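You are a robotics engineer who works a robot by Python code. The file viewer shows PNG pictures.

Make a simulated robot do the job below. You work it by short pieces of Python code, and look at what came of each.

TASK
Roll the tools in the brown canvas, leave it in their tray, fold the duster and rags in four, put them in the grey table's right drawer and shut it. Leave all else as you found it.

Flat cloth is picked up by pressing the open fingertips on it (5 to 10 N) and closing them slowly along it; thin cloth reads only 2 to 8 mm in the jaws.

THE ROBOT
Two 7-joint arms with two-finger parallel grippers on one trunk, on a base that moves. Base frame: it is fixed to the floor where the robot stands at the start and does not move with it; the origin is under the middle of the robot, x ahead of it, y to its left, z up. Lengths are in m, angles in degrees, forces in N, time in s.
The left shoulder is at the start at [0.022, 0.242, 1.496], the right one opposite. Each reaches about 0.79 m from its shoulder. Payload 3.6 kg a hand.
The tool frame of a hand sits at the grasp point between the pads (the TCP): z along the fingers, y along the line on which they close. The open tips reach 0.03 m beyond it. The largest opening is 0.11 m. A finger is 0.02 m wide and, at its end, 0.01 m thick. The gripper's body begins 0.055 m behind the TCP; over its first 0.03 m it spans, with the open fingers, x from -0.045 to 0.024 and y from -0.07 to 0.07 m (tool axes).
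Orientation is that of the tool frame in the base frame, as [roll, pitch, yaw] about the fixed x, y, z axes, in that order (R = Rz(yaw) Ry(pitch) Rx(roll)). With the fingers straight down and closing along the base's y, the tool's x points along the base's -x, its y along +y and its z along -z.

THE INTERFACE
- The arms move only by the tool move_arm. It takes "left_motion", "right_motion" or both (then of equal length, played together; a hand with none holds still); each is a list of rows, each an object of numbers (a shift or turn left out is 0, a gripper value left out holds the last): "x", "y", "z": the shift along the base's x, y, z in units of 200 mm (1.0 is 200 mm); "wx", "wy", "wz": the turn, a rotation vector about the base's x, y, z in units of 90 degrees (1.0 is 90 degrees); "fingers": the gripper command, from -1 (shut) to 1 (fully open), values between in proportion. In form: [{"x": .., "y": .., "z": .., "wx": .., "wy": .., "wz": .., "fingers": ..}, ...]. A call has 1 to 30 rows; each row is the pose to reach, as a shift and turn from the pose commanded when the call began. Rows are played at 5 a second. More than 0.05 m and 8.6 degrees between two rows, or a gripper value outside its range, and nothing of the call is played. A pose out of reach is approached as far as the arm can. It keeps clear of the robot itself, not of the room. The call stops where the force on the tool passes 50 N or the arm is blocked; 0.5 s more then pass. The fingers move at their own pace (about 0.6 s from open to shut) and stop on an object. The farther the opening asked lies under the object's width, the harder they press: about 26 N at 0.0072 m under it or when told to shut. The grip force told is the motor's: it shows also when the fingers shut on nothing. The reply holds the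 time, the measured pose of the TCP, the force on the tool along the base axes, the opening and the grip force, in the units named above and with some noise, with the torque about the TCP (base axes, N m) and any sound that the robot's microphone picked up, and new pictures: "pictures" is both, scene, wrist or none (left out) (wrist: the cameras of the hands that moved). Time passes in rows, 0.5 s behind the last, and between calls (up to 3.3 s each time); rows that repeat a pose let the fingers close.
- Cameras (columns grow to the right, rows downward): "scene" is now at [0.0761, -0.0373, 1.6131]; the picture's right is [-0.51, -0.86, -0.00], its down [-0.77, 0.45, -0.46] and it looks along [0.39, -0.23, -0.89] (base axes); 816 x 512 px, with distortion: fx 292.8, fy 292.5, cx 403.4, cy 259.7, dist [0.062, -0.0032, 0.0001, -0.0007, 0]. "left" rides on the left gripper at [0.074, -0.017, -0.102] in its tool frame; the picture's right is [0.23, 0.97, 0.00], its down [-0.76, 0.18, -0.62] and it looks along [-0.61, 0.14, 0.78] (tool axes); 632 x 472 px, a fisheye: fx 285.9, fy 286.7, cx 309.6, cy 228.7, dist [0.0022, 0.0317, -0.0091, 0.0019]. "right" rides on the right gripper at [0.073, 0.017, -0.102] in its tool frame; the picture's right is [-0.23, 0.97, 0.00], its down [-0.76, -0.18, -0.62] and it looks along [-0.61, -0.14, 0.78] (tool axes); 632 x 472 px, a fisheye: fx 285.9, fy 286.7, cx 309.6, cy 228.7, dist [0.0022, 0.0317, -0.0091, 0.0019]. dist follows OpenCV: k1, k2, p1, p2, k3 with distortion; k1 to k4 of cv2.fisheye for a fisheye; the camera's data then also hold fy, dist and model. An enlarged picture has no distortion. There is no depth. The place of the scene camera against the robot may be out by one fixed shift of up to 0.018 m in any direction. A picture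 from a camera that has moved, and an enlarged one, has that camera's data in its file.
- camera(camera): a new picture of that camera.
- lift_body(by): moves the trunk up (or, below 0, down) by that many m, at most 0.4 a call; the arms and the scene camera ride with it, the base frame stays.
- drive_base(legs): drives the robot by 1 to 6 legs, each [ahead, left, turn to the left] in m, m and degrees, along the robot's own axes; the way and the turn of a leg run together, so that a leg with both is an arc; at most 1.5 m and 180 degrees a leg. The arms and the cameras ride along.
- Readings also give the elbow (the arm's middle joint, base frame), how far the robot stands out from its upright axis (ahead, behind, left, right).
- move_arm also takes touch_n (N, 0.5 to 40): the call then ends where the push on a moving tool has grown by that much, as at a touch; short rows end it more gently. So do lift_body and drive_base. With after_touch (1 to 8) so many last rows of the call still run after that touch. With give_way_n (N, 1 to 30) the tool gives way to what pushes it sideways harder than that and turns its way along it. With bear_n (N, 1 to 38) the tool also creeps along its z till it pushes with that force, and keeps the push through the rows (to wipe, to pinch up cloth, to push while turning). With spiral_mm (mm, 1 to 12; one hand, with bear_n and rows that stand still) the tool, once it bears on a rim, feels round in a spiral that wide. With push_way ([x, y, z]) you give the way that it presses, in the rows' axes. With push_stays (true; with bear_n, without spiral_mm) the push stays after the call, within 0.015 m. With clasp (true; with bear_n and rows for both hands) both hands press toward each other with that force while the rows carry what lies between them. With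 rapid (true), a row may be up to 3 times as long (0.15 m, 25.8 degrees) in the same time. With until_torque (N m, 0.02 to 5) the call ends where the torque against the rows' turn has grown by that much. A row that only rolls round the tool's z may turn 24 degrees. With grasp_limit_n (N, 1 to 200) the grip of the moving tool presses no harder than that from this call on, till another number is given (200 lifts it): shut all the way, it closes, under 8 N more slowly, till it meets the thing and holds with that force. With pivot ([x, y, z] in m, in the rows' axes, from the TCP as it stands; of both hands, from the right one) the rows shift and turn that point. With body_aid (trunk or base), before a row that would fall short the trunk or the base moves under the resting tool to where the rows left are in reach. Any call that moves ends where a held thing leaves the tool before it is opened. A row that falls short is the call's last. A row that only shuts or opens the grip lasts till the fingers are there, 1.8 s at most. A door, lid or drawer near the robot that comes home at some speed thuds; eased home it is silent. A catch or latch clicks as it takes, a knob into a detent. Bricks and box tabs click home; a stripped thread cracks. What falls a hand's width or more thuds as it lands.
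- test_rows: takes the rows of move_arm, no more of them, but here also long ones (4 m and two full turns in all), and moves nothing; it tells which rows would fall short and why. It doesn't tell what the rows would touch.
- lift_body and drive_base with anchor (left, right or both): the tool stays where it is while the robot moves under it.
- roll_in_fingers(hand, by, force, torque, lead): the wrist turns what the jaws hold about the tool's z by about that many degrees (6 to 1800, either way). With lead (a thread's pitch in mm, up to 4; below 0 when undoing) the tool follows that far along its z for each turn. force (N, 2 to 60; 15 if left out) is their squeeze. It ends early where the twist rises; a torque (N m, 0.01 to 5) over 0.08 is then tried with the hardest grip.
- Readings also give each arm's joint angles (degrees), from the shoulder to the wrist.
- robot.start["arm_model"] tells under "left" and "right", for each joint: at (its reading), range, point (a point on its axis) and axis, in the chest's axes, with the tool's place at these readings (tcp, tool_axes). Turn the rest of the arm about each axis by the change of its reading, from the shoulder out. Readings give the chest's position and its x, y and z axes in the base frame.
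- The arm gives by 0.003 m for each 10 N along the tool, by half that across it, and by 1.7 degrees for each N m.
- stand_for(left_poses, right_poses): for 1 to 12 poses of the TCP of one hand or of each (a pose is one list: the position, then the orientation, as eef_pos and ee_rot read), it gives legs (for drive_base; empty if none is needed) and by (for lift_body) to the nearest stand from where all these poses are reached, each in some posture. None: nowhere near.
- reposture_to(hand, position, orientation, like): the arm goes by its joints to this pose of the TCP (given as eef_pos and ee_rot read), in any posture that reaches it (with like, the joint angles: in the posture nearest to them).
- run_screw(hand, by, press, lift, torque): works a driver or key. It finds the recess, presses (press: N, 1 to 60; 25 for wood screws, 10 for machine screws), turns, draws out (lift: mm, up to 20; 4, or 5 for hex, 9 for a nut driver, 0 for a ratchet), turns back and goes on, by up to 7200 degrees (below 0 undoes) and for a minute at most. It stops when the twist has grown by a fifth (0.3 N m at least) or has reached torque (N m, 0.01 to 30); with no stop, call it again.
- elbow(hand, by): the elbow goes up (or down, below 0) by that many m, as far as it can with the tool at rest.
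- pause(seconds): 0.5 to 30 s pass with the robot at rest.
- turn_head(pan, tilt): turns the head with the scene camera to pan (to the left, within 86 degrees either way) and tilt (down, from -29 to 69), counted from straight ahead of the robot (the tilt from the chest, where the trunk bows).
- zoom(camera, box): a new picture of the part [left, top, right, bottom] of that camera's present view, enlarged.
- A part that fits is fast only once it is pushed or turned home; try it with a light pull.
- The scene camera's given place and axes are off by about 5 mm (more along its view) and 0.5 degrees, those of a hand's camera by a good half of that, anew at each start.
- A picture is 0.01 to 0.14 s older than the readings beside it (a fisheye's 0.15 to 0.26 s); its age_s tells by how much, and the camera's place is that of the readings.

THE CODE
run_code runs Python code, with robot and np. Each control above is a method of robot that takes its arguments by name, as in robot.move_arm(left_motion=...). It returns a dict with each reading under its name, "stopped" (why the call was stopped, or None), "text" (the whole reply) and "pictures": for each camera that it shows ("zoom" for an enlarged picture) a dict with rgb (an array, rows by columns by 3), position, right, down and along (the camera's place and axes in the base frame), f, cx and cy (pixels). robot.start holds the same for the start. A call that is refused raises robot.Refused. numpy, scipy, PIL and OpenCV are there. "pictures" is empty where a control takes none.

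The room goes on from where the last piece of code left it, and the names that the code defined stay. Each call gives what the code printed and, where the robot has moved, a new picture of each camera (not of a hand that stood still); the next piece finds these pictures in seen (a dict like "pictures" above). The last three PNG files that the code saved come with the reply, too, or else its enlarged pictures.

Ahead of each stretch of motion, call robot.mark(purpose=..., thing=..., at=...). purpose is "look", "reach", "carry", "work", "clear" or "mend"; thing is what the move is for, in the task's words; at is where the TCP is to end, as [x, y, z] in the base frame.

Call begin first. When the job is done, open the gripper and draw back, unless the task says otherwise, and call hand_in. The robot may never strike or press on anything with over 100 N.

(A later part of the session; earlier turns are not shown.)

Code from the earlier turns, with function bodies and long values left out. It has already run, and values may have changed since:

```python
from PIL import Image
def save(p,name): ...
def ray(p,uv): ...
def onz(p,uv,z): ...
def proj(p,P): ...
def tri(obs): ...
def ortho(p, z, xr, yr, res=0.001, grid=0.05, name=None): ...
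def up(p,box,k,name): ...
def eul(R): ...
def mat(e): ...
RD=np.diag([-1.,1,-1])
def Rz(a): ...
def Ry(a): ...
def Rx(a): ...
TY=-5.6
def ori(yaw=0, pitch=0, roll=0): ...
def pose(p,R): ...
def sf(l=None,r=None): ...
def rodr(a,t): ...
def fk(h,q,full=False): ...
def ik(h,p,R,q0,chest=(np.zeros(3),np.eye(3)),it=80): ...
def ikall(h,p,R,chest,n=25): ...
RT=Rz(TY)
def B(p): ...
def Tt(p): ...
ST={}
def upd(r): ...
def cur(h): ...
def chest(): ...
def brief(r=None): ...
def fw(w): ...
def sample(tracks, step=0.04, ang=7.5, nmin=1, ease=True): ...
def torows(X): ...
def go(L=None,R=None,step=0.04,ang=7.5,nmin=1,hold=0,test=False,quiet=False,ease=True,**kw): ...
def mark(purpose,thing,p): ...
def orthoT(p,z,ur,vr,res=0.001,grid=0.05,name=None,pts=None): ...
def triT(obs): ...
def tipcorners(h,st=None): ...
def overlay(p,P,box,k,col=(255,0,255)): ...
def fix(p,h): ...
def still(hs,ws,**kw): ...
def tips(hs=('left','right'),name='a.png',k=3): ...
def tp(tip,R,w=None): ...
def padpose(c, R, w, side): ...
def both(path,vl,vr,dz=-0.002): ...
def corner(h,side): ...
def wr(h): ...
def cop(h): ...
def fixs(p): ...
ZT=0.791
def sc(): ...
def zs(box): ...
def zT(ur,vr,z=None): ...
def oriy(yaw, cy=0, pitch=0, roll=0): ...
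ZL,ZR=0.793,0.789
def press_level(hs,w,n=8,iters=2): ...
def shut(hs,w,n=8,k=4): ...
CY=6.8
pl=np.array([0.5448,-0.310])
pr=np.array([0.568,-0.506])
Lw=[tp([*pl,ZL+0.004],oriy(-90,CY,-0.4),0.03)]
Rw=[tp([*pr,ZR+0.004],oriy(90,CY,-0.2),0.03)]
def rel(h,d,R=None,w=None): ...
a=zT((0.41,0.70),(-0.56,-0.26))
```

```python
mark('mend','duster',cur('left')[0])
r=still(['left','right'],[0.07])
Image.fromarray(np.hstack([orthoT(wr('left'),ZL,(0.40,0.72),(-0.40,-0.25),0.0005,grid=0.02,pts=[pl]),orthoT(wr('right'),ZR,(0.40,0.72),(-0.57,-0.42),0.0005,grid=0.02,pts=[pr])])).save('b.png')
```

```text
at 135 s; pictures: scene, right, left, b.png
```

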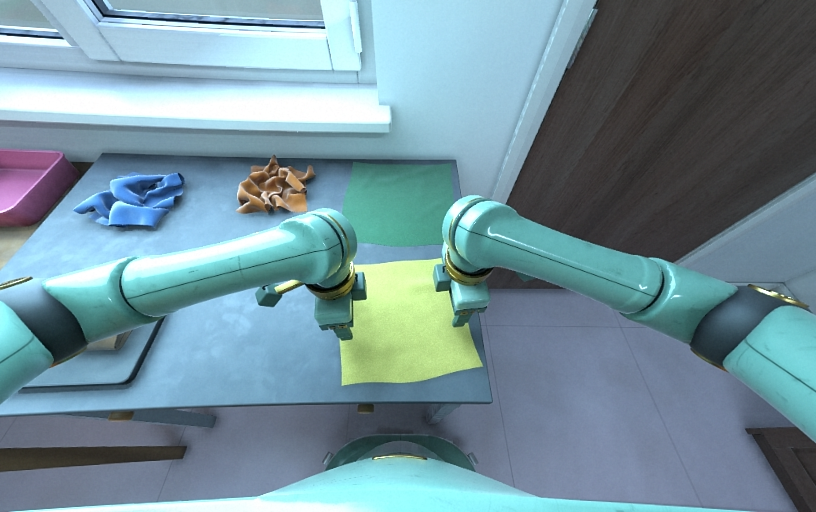

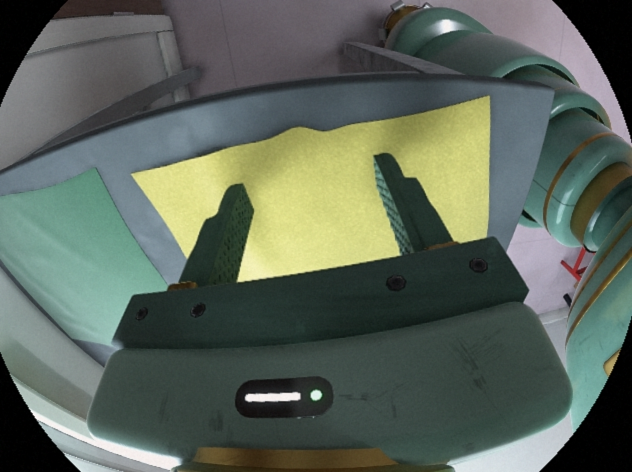

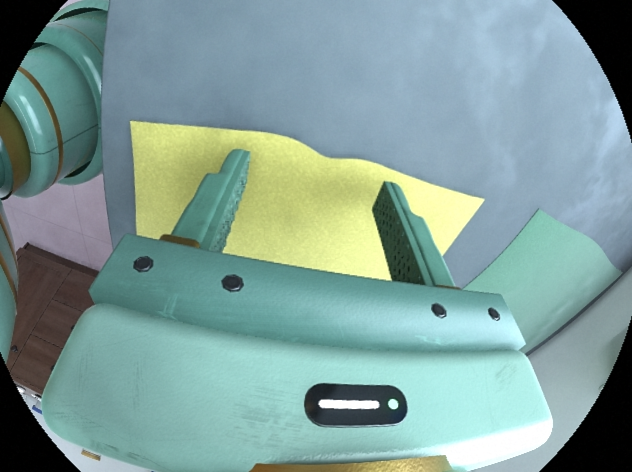

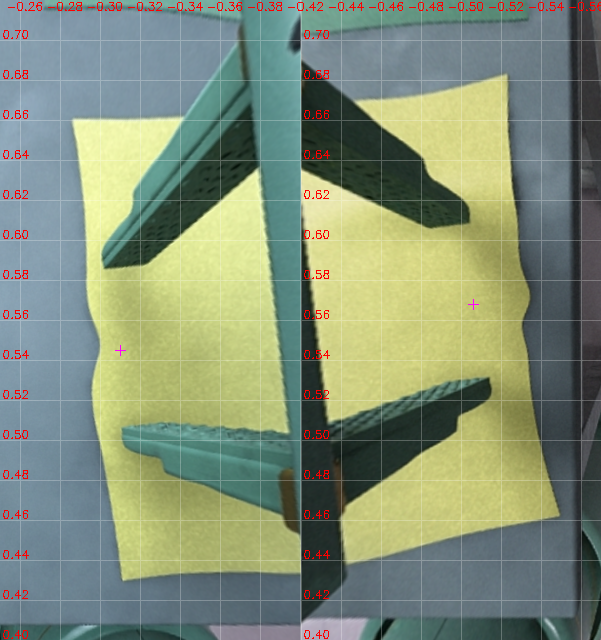

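```python
pl=np.array([0.548,-0.319]);pr=np.array([0.569,-0.508])
Lw=[tp([*pl,ZL+0.003],cur('left')[1],0.07)];Rw=[tp([*pr,ZR+0.003],cur('right')[1],0.07)]
mark('mend','duster',Lw[-1][0])
r=go(L=Lw,R=Rw,step=0.006,quiet=True)
press_level(['left','right'],0.07,n=7,iters=1)
shut(['left','right'],0.07,n=7,k=6)
tips()
```

```text
left press 6.8 share 0.33 z 0.7925
right press 6.8 share 0.44 z 0.7894
t=149.3 stopped=None
 l UVz=[ 0.548  -0.3194  0.8225] zaxis=[ 0.   -0.01 -1.  ] yaxis=[0.99 0.11 0.  ] w=0.0041 g=6.7 F=[-0.4  1.3  6.6] q=[  52   28  -74  113   91 -119   33] elb=[ 0.46 -0.04  1.  ]
 r UVz=[ 0.5687 -0.5076  0.8194] zaxis=[-0. -0. -1.] yaxis=[-0.99 -0.13  0.  ] w=0.0041 g=5.8 F=[-0.6 -1.   5.4] q=[  50   28  -69  110   91 -121   15] elb=[ 0.45 -0.77  0.99]
 left joints allow a turn about the tool's z of: [200.0, -130.0] | right joints allow a turn about the tool's z of: [150.0, -180.0]
at 149 s; pictures: scene, right, left, a.png
```

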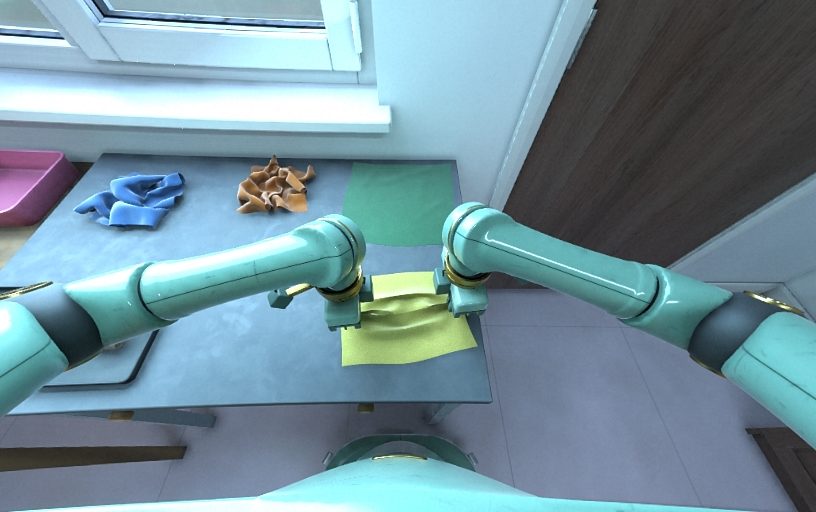

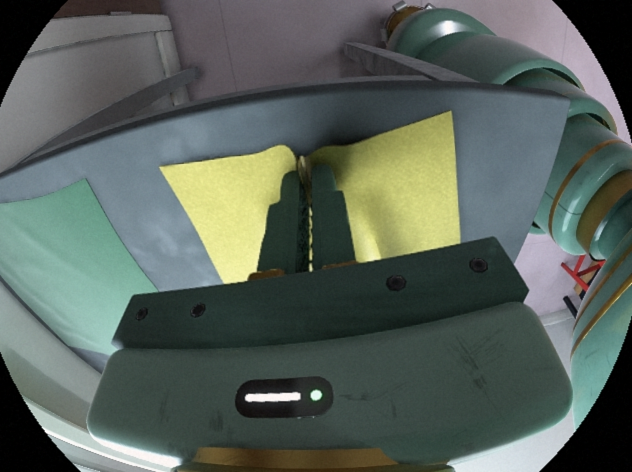

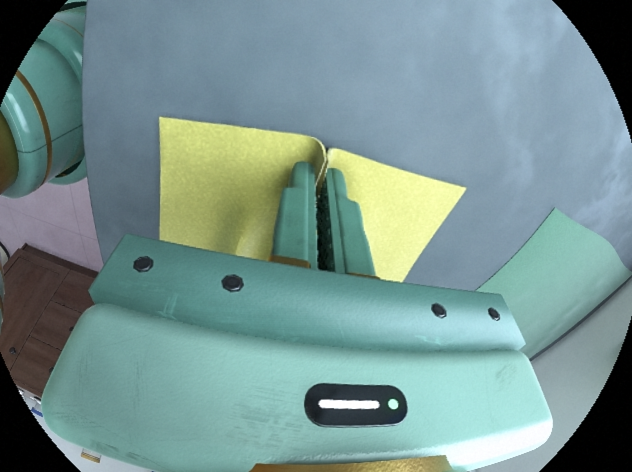

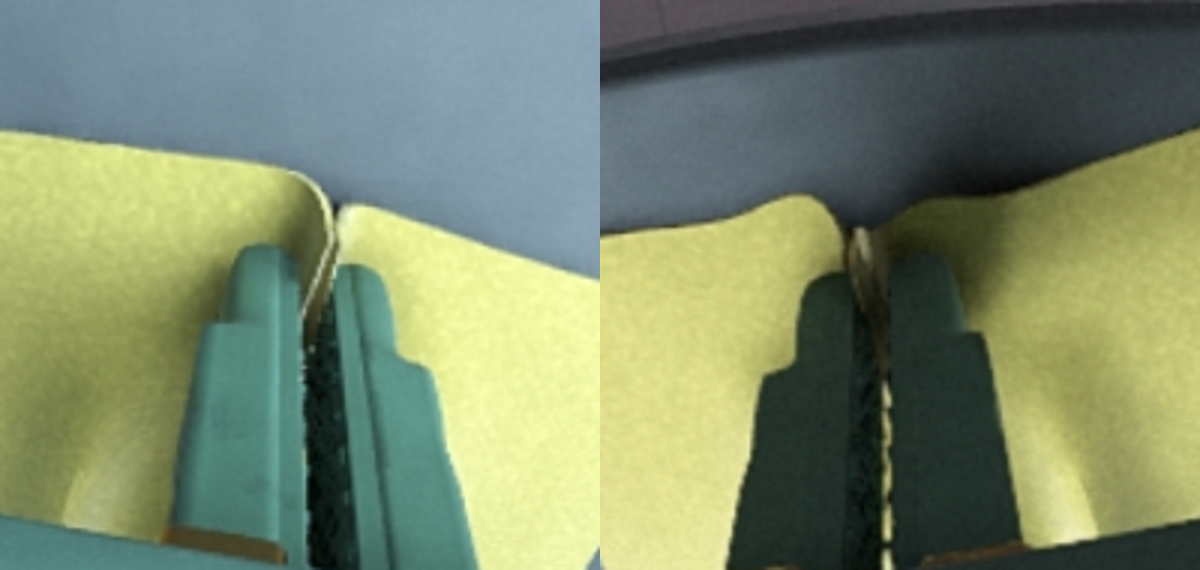

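```python
sep=np.linalg.norm(pl-pr); vc=-0.41
print(sep)
def pair(u,v,dz,cy=0,pitch=0,s=None,w=None):
    s=sep if s is None else s
    d=np.array([-np.sin(np.radians(cy)),np.cos(np.radians(cy))])*s/2
    return tp([u+d[0],v+d[1],ZL+dz],oriy(-90,cy,pitch),w),tp([u-d[0],v-d[1],ZR+dz],oriy(90,cy,pitch),w)
def gop(ps,**kw):
    return go(L=[a for a,b in ps],R=[b for a,b in ps],**kw)
ps=[pair(0.559,-0.4135,0.03,6.4),pair(0.58,-0.412,0.085,4),pair(0.63,vc,0.115,1,s=sep+0.003),pair(0.65,vc,0.112,0,s=sep+0.003)]
mark('work','duster',ps[-1][0][0])
r=gop(ps,step=0.02,hold=2)
a=zT((0.5,0.78),(-0.56,-0.26)); save(a,'b.png')
```

```text
0.19016308790088574
t=151.8 stopped=None
 l UVz=[ 0.65   -0.3132  0.9327] zaxis=[-0. -0. -1.] yaxis=[ 1.    0.01 -0.  ] w=0.0041 g=6.1 F=[-0.2  0.3  0.2] q=[  70   25  -68  100  114 -130   25] elb=[ 0.52 -0.06  1.07]
 r UVz=[ 0.6499 -0.5071  0.9282] zaxis=[ 0.  0. -1.] yaxis=[-1.  0. -0.] w=0.0041 g=5.2 F=[-0.3 -0.3 -0.1] q=[  69   25  -67  101  112 -130   24] elb=[ 0.52 -0.76  1.06]
 left joints allow a turn about the tool's z of: [210.0, -160.0] | right joints allow a turn about the tool's z of: [160.0, -210.0]
at 152 s; pictures: scene, right, left, b.png
```

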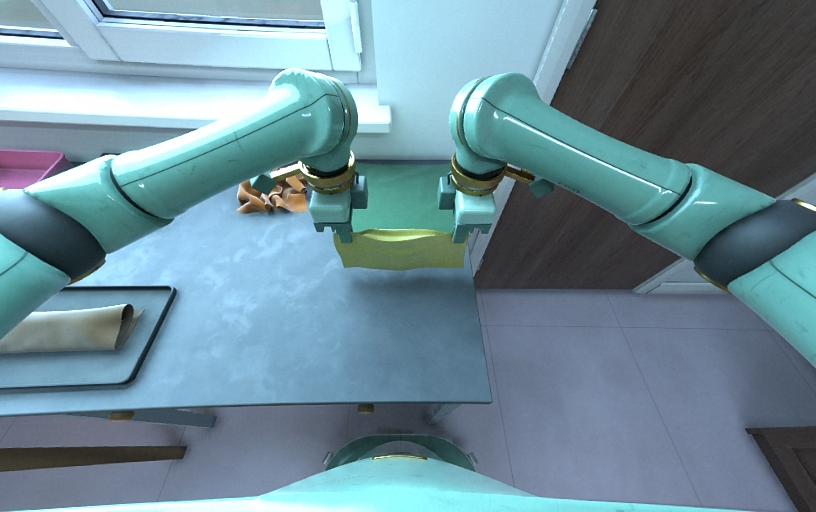

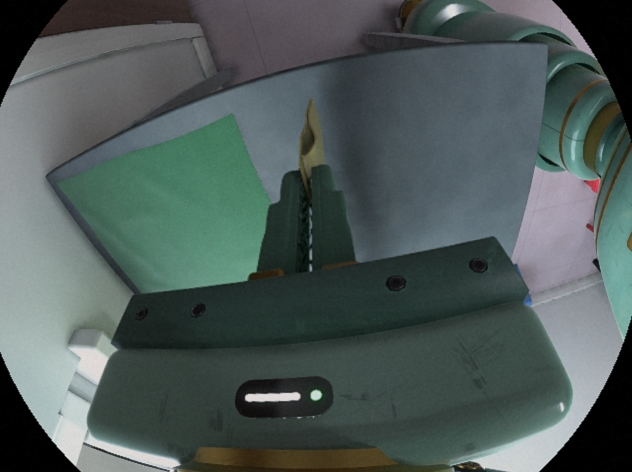

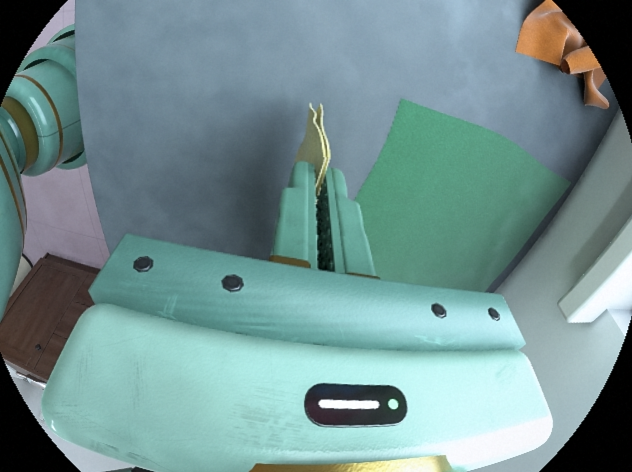

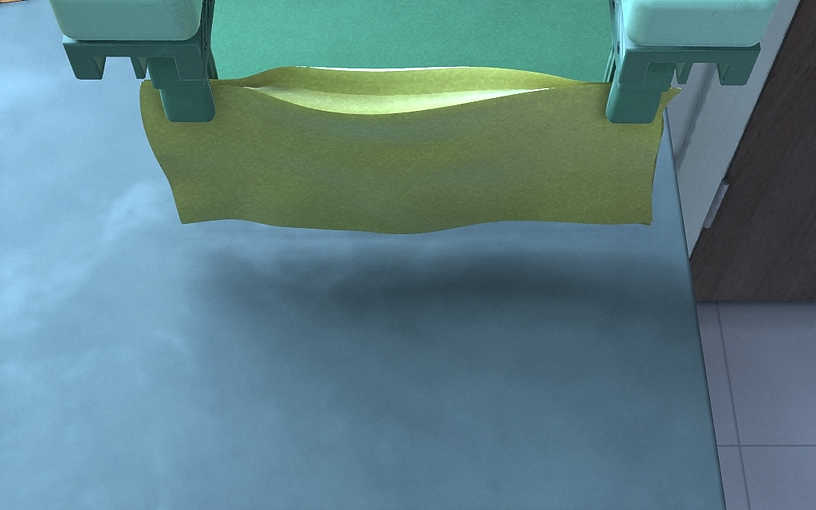

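```python
s2=sep+0.011
ps=[pair(0.65,vc,0.098,0,-3,s=s2),pair(0.632,vc,0.075,0,-10,s=s2),pair(0.60,vc,0.045,0,-22,s=s2),pair(0.572,vc,0.024,0,-33,s=s2),pair(0.548,vc,0.013,0,-40,s=sep+0.006)]
t=gop(ps,step=0.018,ang=5,test=True)
if 'every row' in t['text']:
    mark('work','duster',ps[-1][0][0])
    r=gop(ps,step=0.018,ang=5)
    a=zT((0.45,0.70),(-0.56,-0.26)); save(a,'b.png')
```

```text
11 rows: every row is in reach
t=156.2 stopped=None
 l UVz=[ 0.5286 -0.3115  0.8289] zaxis=[ 0.65 -0.   -0.76] yaxis=[ 0.76 -0.    0.65] w=0.0041 g=7.2 F=[ 0.  -0.5  0.4] q=[  39   33  -87  130   34 -120   37] elb=[ 0.4  -0.02  0.96]
 r UVz=[ 0.5296 -0.5077  0.8254] zaxis=[ 0.64  0.   -0.76] yaxis=[-0.76  0.   -0.64] w=0.0041 g=5.5 F=[-1.4 -0.1  0.2] q=[  38   33  -85  130   32 -118   36] elb=[ 0.39 -0.8   0.96]
 left joints allow a turn about the tool's z of: [260.0, -200.0] | right joints allow a turn about the tool's z of: [200.0, -260.0]
at 156 s; pictures: scene, right, left, b.png
```

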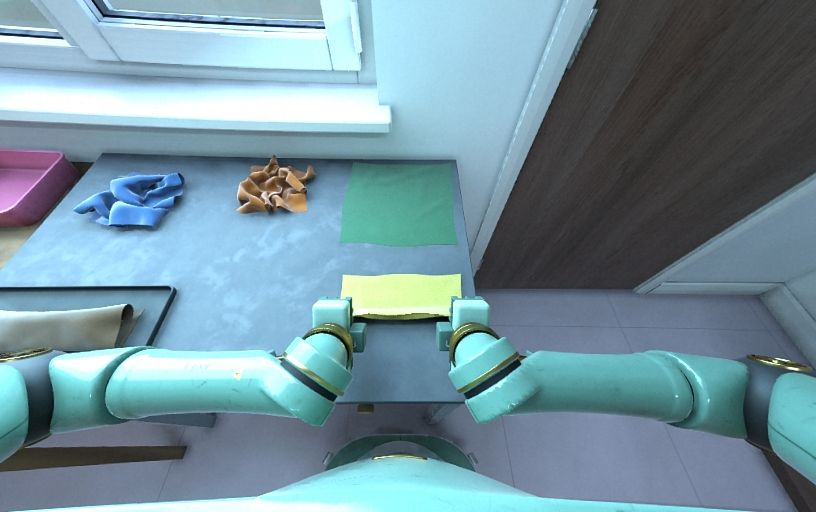

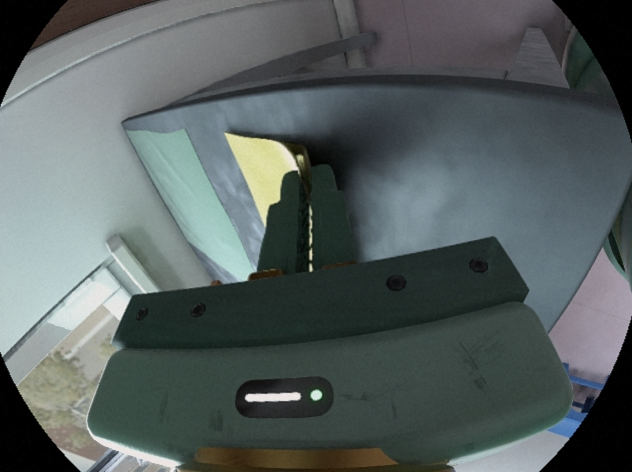

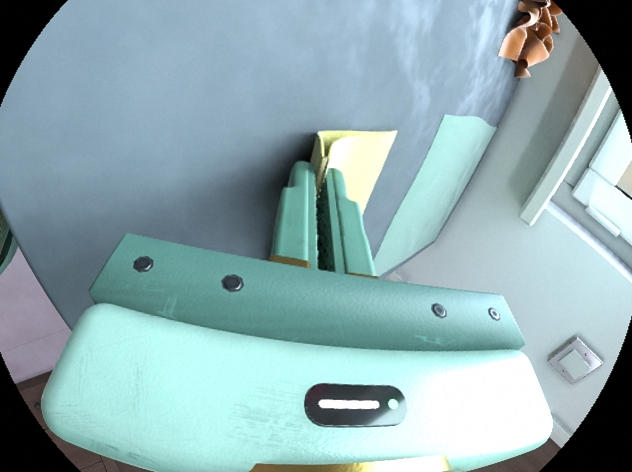

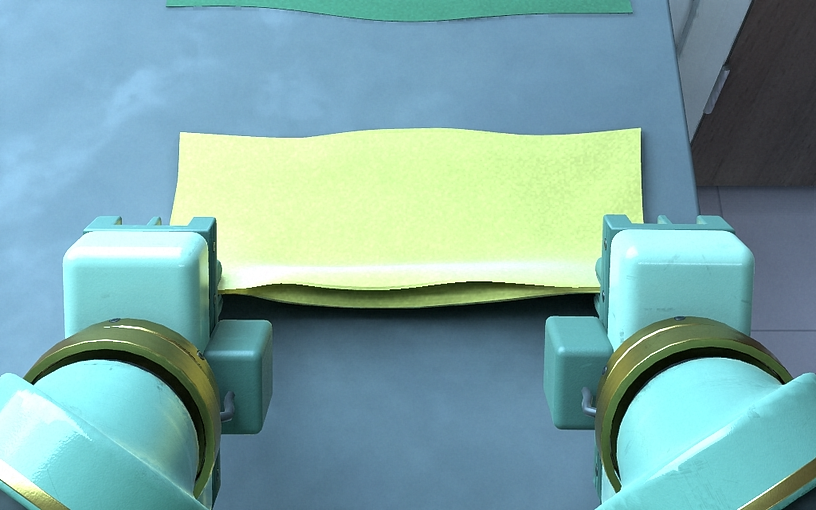

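```python
s3=sep+0.006
ps=[pair(0.548,vc,0.017,0,-40,s=s3,w=0.02),pair(0.533,vc,0.022,0,-38,s=s3,w=0.024),pair(0.518,vc,0.034,0,-30,s=s3,w=0.026),pair(0.52,vc,0.06,0,-18,s=s3+0.03,w=0.04)]
t=gop(ps,step=0.012,ang=5,test=True)
if 'every row' in t['text']:
    mark('clear','duster',ps[-1][0][0])
    r=gop(ps[:1],quiet=True); r=gop(ps[1:],step=0.012,ang=5)
    a=zT((0.45,0.70),(-0.56,-0.26)); orthoT(a,ZT+0.002,(0.47,0.69),(-0.56,-0.26),0.0004,grid=0.02,name='b.png')
```

```text
7 rows: every row is in reach
t=161.9 stopped=None
 l UVz=[ 0.5102 -0.2974  0.8818] zaxis=[ 0.31 -0.   -0.95] yaxis=[ 0.95 -0.    0.31] w=0.0400 g=0.0 F=[-0.2 -0.   0.2] q=[  61   35  -86  138   83 -127   50] elb=[ 0.47 -0.01  1.03]
 r UVz=[ 0.511  -0.5232  0.8772] zaxis=[ 0.31  0.   -0.95] yaxis=[-0.95  0.   -0.31] w=0.0400 g=0.0 F=[-0.6 -0.1  0. ] q=[  19   20  -47  138   83 -163   38] elb=[ 0.33 -0.74  0.9 ]
 left joints allow a turn about the tool's z of: [220.0, -120.0] | right joints allow a turn about the tool's z of: [140.0, -220.0]
at 162 s; pictures: scene, right, left, b.png
```

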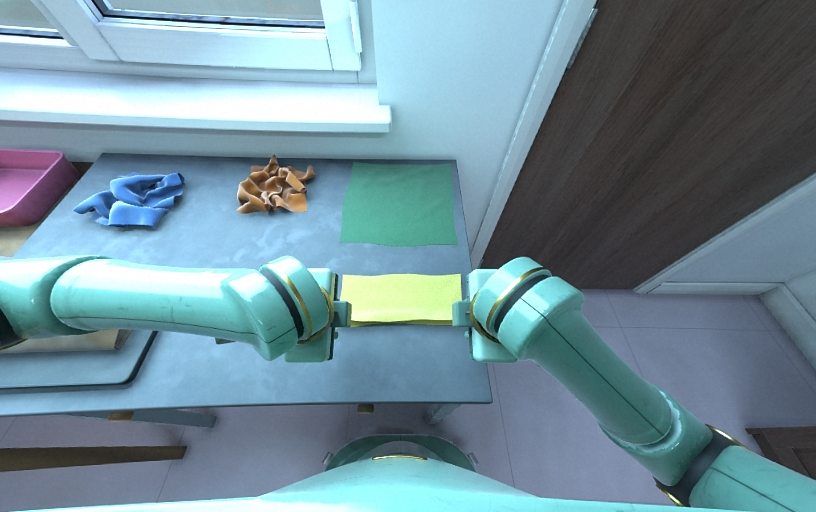

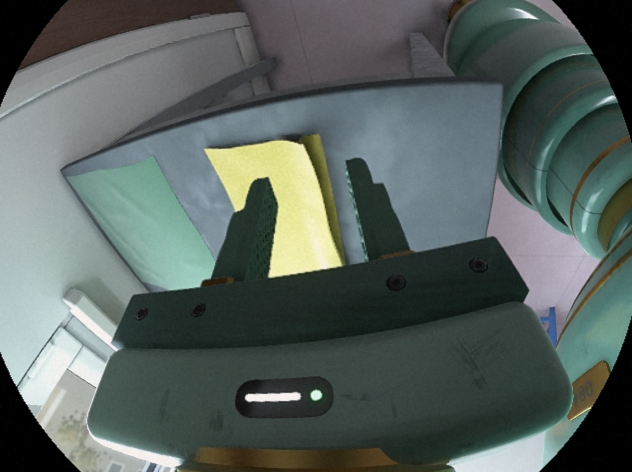

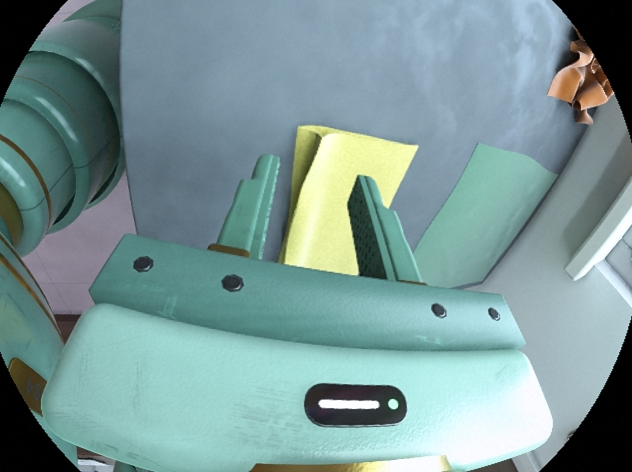

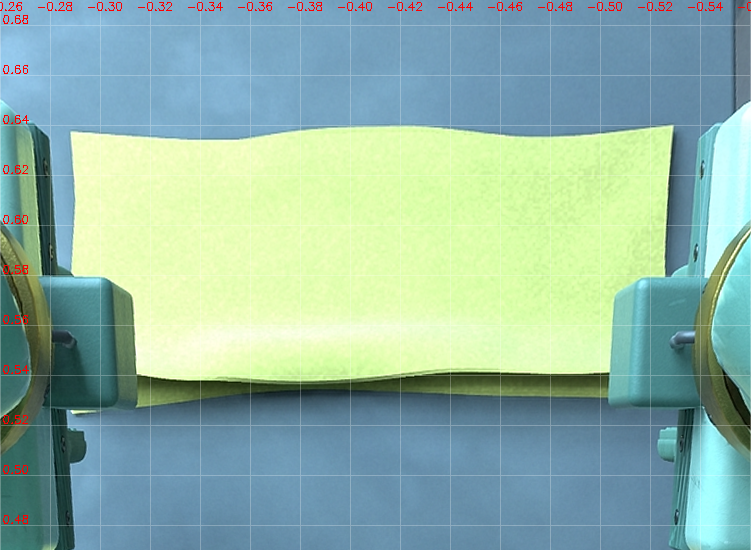

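```python
Lw=[tp([0.55,-0.22,0.865],ori(-90,-8),0.04),tp([0.58,-0.17,0.865],ori(-90,0),0.04)]
Rw=[tp([0.56,-0.47,0.852],ori(45,-8),0.055),tp([0.585,-0.4085,ZR+0.024],ori(0,0),0.058)]
t=go(L=Lw,R=Rw,step=0.03,test=True)
if 'every row' in t['text']:
    mark('reach','duster',Rw[-1][0])
    r=go(L=Lw,R=Rw,step=0.03)
    orthoT(wr('right'),ZR+0.003,(0.47,0.69),(-0.56,-0.26),0.0004,grid=0.02,name='b.png',pts=[[0.585,-0.4085]])
```

```text
14 rows: every row is in reach
t=165.6 stopped=None
 l UVz=[ 0.5802 -0.1695  0.8944] zaxis=[ 0. -0. -1.] yaxis=[ 1. -0.  0.] w=0.0400 g=0.0 F=[-0.   0.1  0.3] q=[  64   55  -72  122  105 -111    8] elb=[0.42 0.07 1.09]
 r UVz=[ 0.5852 -0.4081  0.8431] zaxis=[-0.  0. -1.] yaxis=[-0.  1.  0.] w=0.0570 g=0.1 F=[ 0.  -0.1  0. ] q=[  54   10  -69   97   94 -131  121] elb=[ 0.48 -0.67  0.98]
 left joints allow a turn about the tool's z of: [200.0, -160.0] | right joints allow a turn about the tool's z of: [50.0, -290.0]
at 166 s; pictures: scene, right, left, b.png
```

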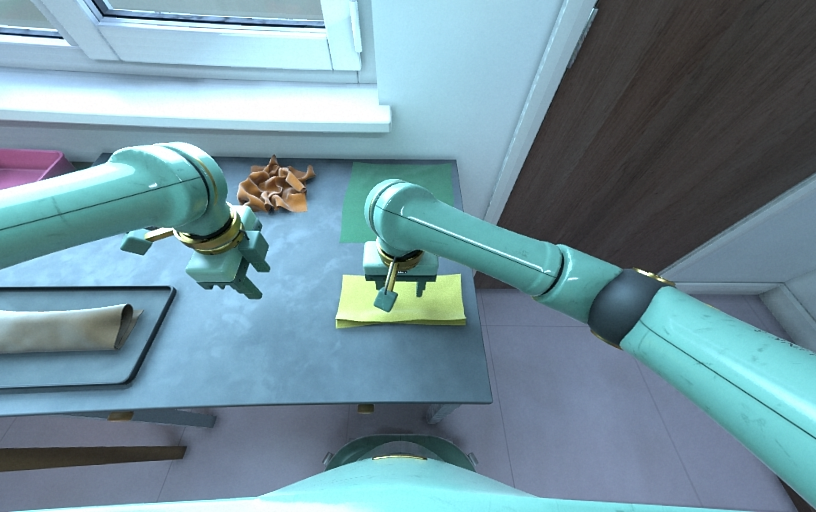

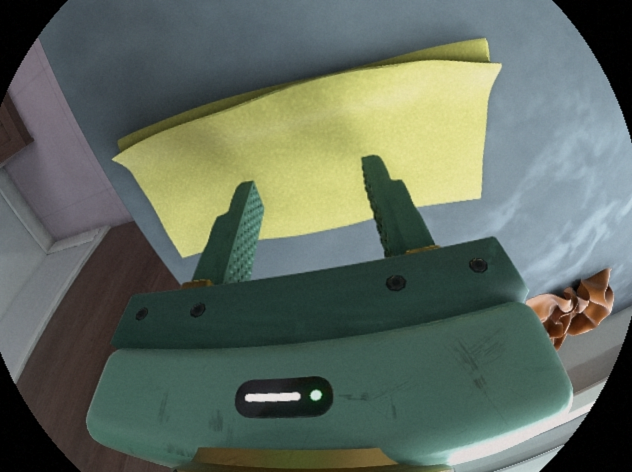

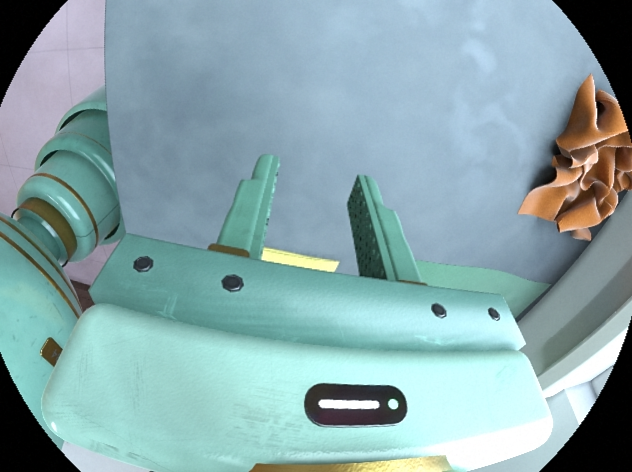

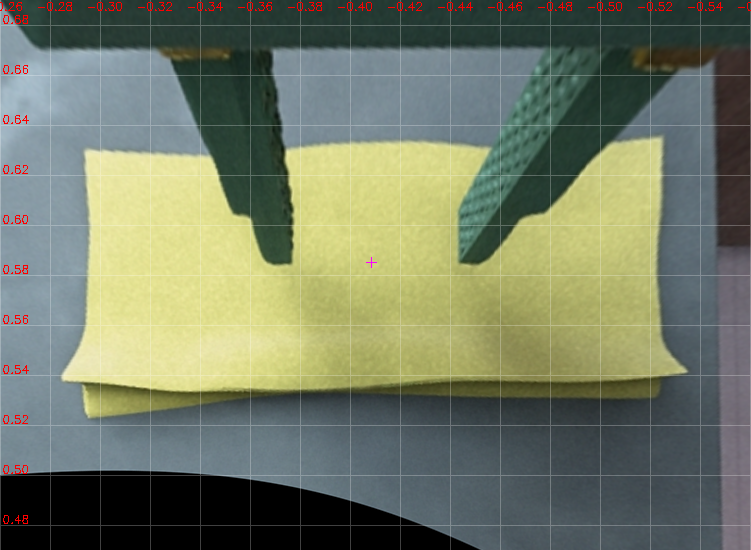

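```python
Rw=[tp([0.579,-0.4095,ZR+0.005],ori(0,0),0.056)]
mark('reach','duster',Rw[-1][0])
r=go(R=Rw,step=0.008,quiet=True)
mark('work','duster',Rw[-1][0]-[0,0,0.004])
press_level(['right'],0.056,n=8,iters=2)
shut(['right'],0.056,n=8,k=5)
a=zT((0.48,0.68),(-0.56,-0.26))
```

```text
right press 8.3 share -0.50 z 0.7894
t=170.5 stopped=None
 l UVz=[ 0.5798 -0.1697  0.8947] zaxis=[ 0. -0. -1.] yaxis=[ 1. -0.  0.] w=0.0400 g=0.0 F=[-0.1 -0.   0.3] q=[  64   55  -72  122  104 -111    8] elb=[0.42 0.07 1.09]
 r UVz=[ 0.5791 -0.4091  0.8195] zaxis=[ 0. -0. -1.] yaxis=[ 0.  1. -0.] w=0.0107 g=24.4 F=[-1.2 -1.9  9.3] q=[  51   10  -69   96   89 -127  118] elb=[ 0.47 -0.68  0.97]
 right joints allow a turn about the tool's z of: [60.0, -280.0]
at 171 s; pictures: scene, right, 210_zoom.png
```

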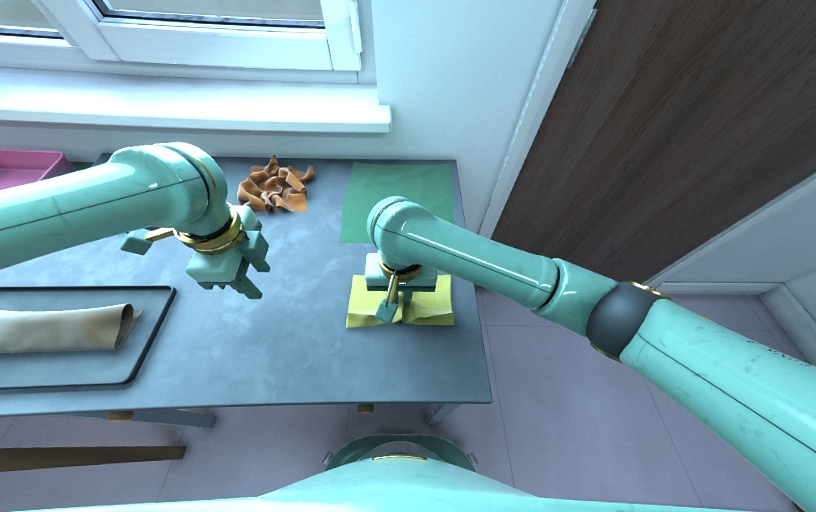

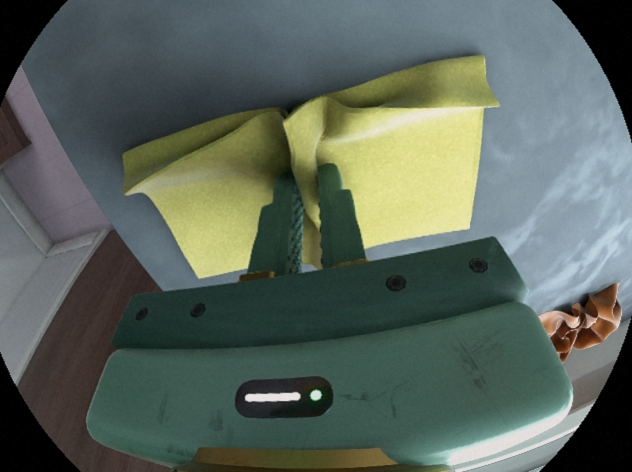

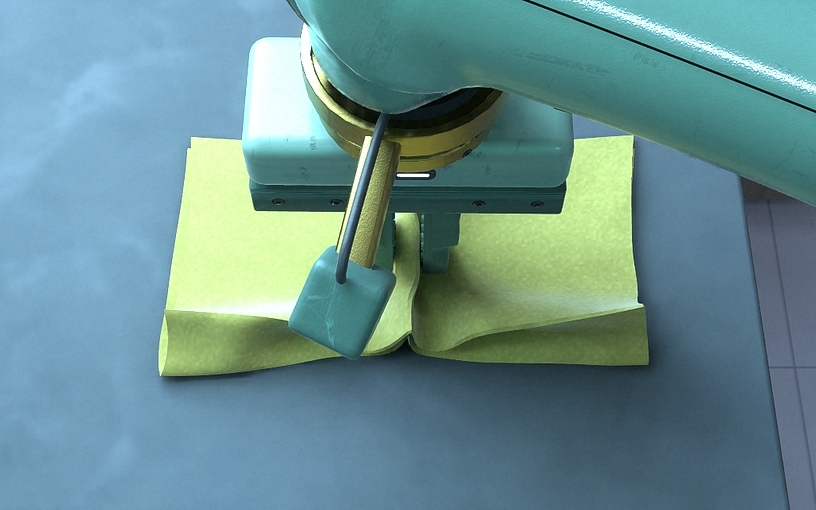

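```python
Rw=[tp([0.578,-0.409,ZR+0.04],ori(0,0)),tp([0.55,-0.40,ZR+0.105],ori(0,0)),tp([0.51,-0.39,ZR+0.12],ori(0,0))]
mark('work','duster',Rw[-1][0])
r=go(R=Rw,step=0.02,hold=2)
a=zs([330,270,450,400])
```

```text
t=172.9 stopped=None
 l UVz=[ 0.5804 -0.1696  0.8943] zaxis=[ 0. -0. -1.] yaxis=[ 1. -0.  0.] w=0.0400 g=0.1 F=[0.1 0.2 0.4] q=[  64   55  -72  121  104 -110    8] elb=[0.42 0.07 1.09]
 r UVz=[ 0.5093 -0.3913  0.9362] zaxis=[-0.  0. -1.] yaxis=[-0.01  1.    0.  ] w=0.0085 g=18.3 F=[ 0.  -0.1 -0.3] q=[  71    9  -80  115  117 -133  150] elb=[ 0.54 -0.67  1.06]
 right joints allow a turn about the tool's z of: [30.0, -340.0]
at 173 s; pictures: scene, right, 213_zoom.png
```

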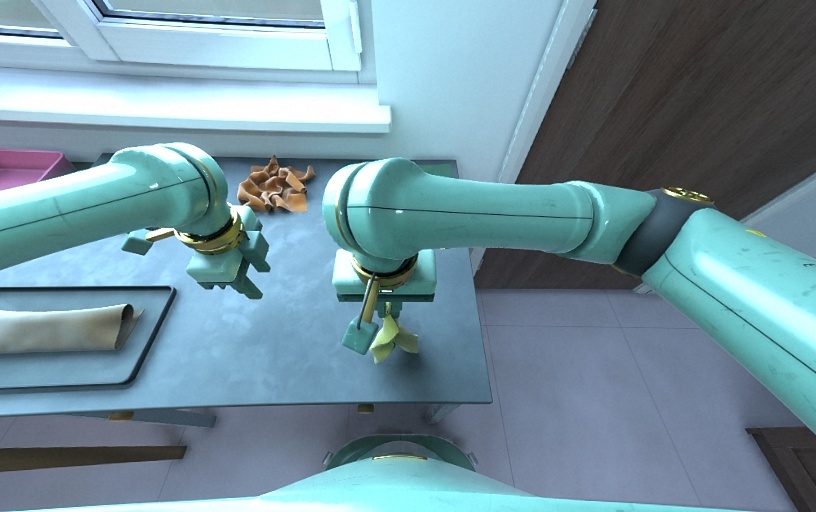

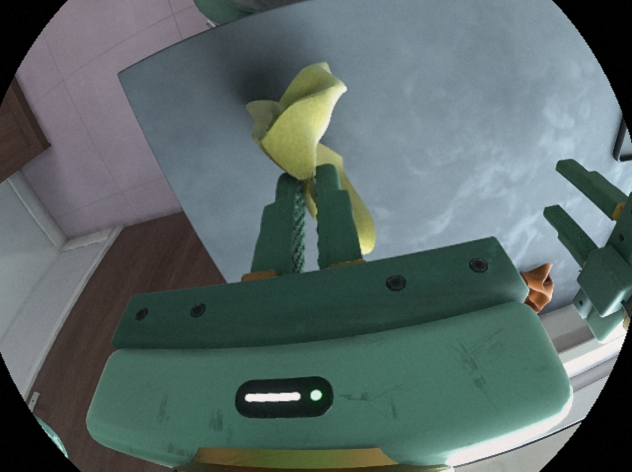

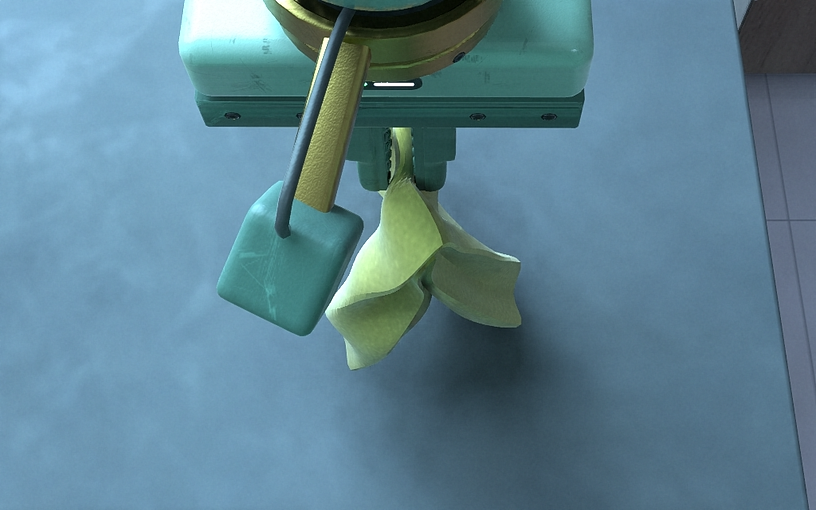

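```python
Rw=[tp([0.55,-0.40,ZR+0.118],ori(0,0)),tp([0.575,-0.405,ZR+0.10],ori(0,0)),tp([0.578,-0.405,ZR+0.065],ori(0,0))]
mark('mend','duster',Rw[-1][0])
r=go(R=Rw,step=0.015,hold=1)
a=zs([330,250,470,370])
```

```text
t=175.3 stopped=None
 l UVz=[ 0.5802 -0.1696  0.8945] zaxis=[ 0. -0. -1.] yaxis=[ 1. -0.  0.] w=0.0400 g=0.0 F=[-0.   0.2  0.1] q=[  64   55  -72  122  104 -111    8] elb=[0.42 0.07 1.09]
 r UVz=[ 0.5783 -0.404   0.884 ] zaxis=[ 0.  0. -1.] yaxis=[0. 1. 0.] w=0.0085 g=18.5 F=[ 0.1 -0.2  0. ] q=[  61   10  -72  102  104 -133  130] elb=[ 0.51 -0.68  1.01]
 right joints allow a turn about the tool's z of: [40.0, -310.0]
at 175 s; pictures: scene, right, 216_zoom.png
```

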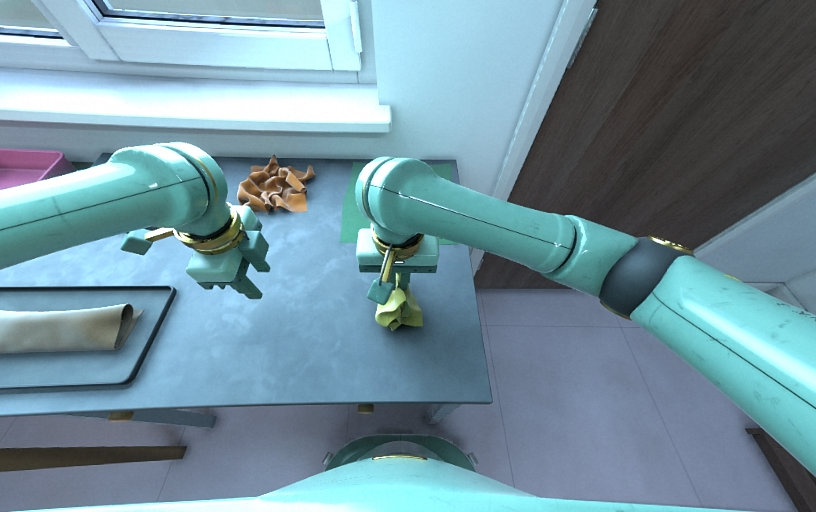

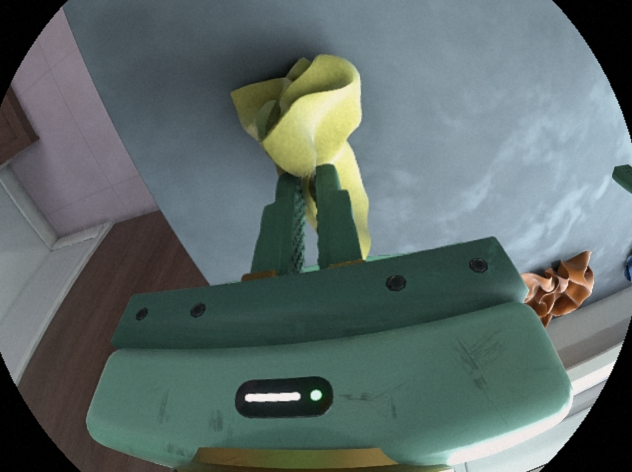

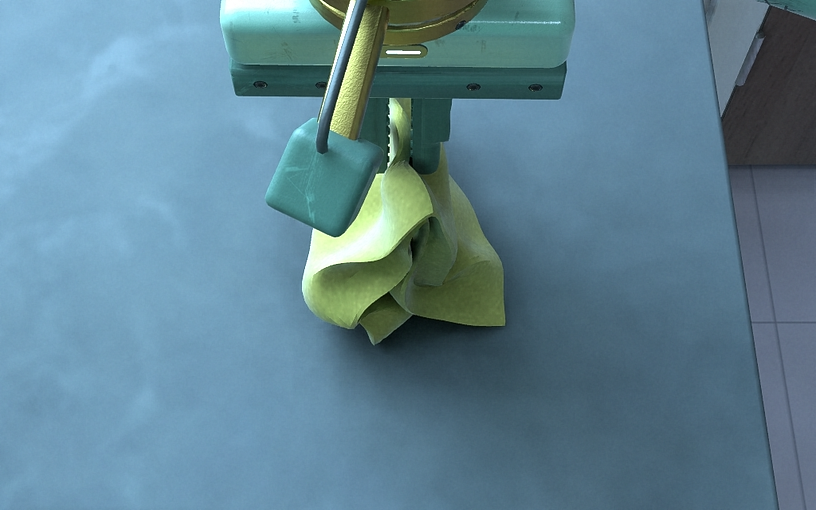

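```python
Rw=[tp([0.57,-0.385,ZR+0.11],ori(0,0)),tp([0.56,-0.345,ZR+0.118],ori(0,0)),tp([0.56,-0.345,ZR+0.098],ori(0,0,3)),tp([0.56,-0.375,ZR+0.072],ori(0,0,10)),tp([0.56,-0.415,ZR+0.045],ori(0,0,22)),tp([0.56,-0.45,ZR+0.027],ori(0,0,33)),tp([0.56,-0.48,ZR+0.017],ori(0,0,42))]
print(Rw[-1][0],(RT.T@Rw[-1][1])[:,2])
t=go(R=Rw,step=0.018,ang=5,test=True)
if 'every row' in t['text']:
    mark('work','duster',Rw[-1][0])
    r=go(R=Rw,step=0.018,ang=5)
    a=zs([350,255,490,365])
```

```text
[ 0.56   -0.5001  0.8283] [-0.      0.6691 -0.7431]
18 rows: every row is in reach
t=179.5 stopped=None
 l UVz=[ 0.5802 -0.1696  0.8944] zaxis=[ 0. -0. -1.] yaxis=[ 1. -0.  0.] w=0.0400 g=0.2 F=[-0.1  0.3  0.3] q=[  64   55  -72  121  104 -111    8] elb=[0.42 0.07 1.09]
 r UVz=[ 0.5597 -0.5003  0.8286] zaxis=[ 0.    0.67 -0.75] yaxis=[-0.    0.75  0.67] w=0.0037 g=5.8 F=[ 0.6  0.5 -0.8] q=[ 21  34 -36 113  91 -86  66] elb=[ 0.34 -0.81  0.94]
 right joints allow a turn about the tool's z of: [100.0, -230.0]
at 180 s; pictures: scene, right, 220_zoom.png
```

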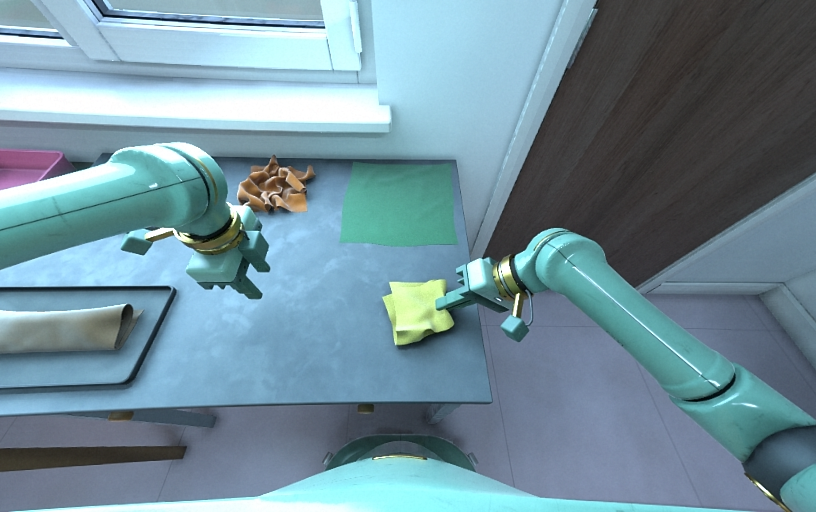

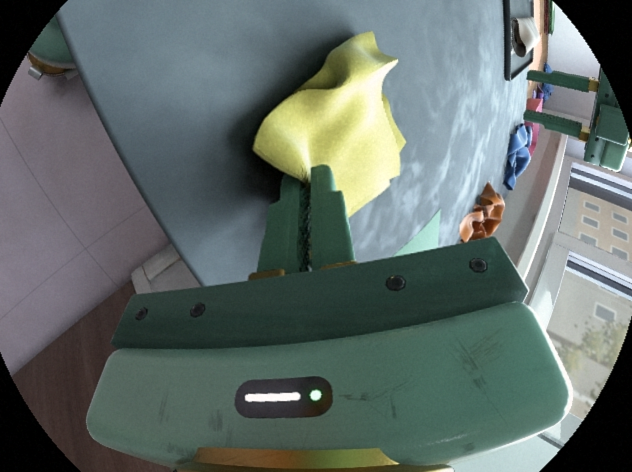

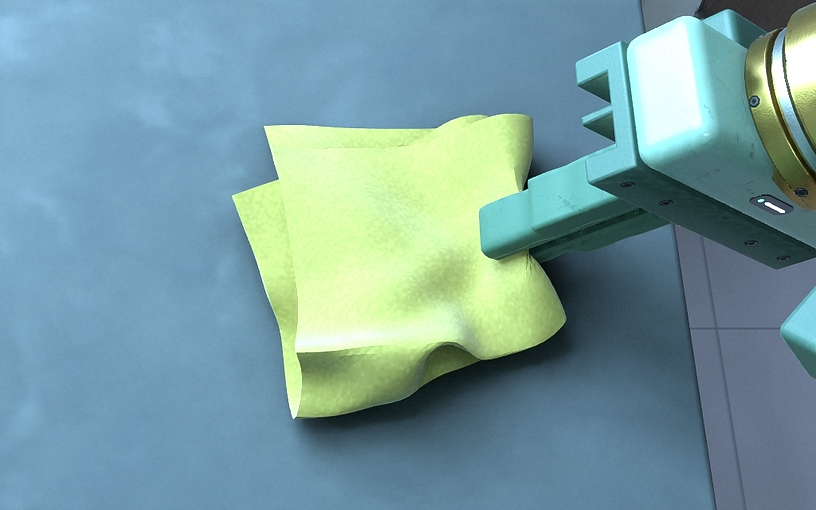

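```python
mark('clear','duster',[0.56,-0.58,0.88])
r=go(R=[tp([0.56,-0.48,ZR+0.02],ori(0,0,42),0.02)],quiet=True)
r=go(R=[tp([0.56,-0.505,ZR+0.028],ori(0,0,42),0.024),tp([0.56,-0.545,ZR+0.06],ori(0,0,32),0.03)],step=0.014,ang=5)
a=zs([365,265,470,360]); orthoT(a,ZT+0.004,(0.47,0.66),(-0.54,-0.34),0.0003,grid=0.02,name='b.png')
b=robot.zoom(camera='right',box=[230,0,450,220])['pictures']['zoom']; save(b,'c.png'); save(a,'a.png')
```

```text
t=182.2 stopped=None
 l UVz=[ 0.5803 -0.1696  0.8943] zaxis=[ 0. -0. -1.] yaxis=[ 1. -0.  0.] w=0.0400 g=0.0 F=[-0.   0.3  0.4] q=[  64   55  -72  121  104 -110    8] elb=[0.42 0.07 1.09]
 r UVz=[ 0.5591 -0.5609  0.8738] zaxis=[ 0.01  0.53 -0.85] yaxis=[0.   0.85 0.53] w=0.0296 g=0.1 F=[ 0.3  0.1 -0.7] q=[ 28  45 -36 122  99 -95  78] elb=[ 0.35 -0.86  0.98]
 right joints allow a turn about the tool's z of: [90.0, -250.0]
at 182 s; pictures: scene, right, b.png, c.png, a.png
```

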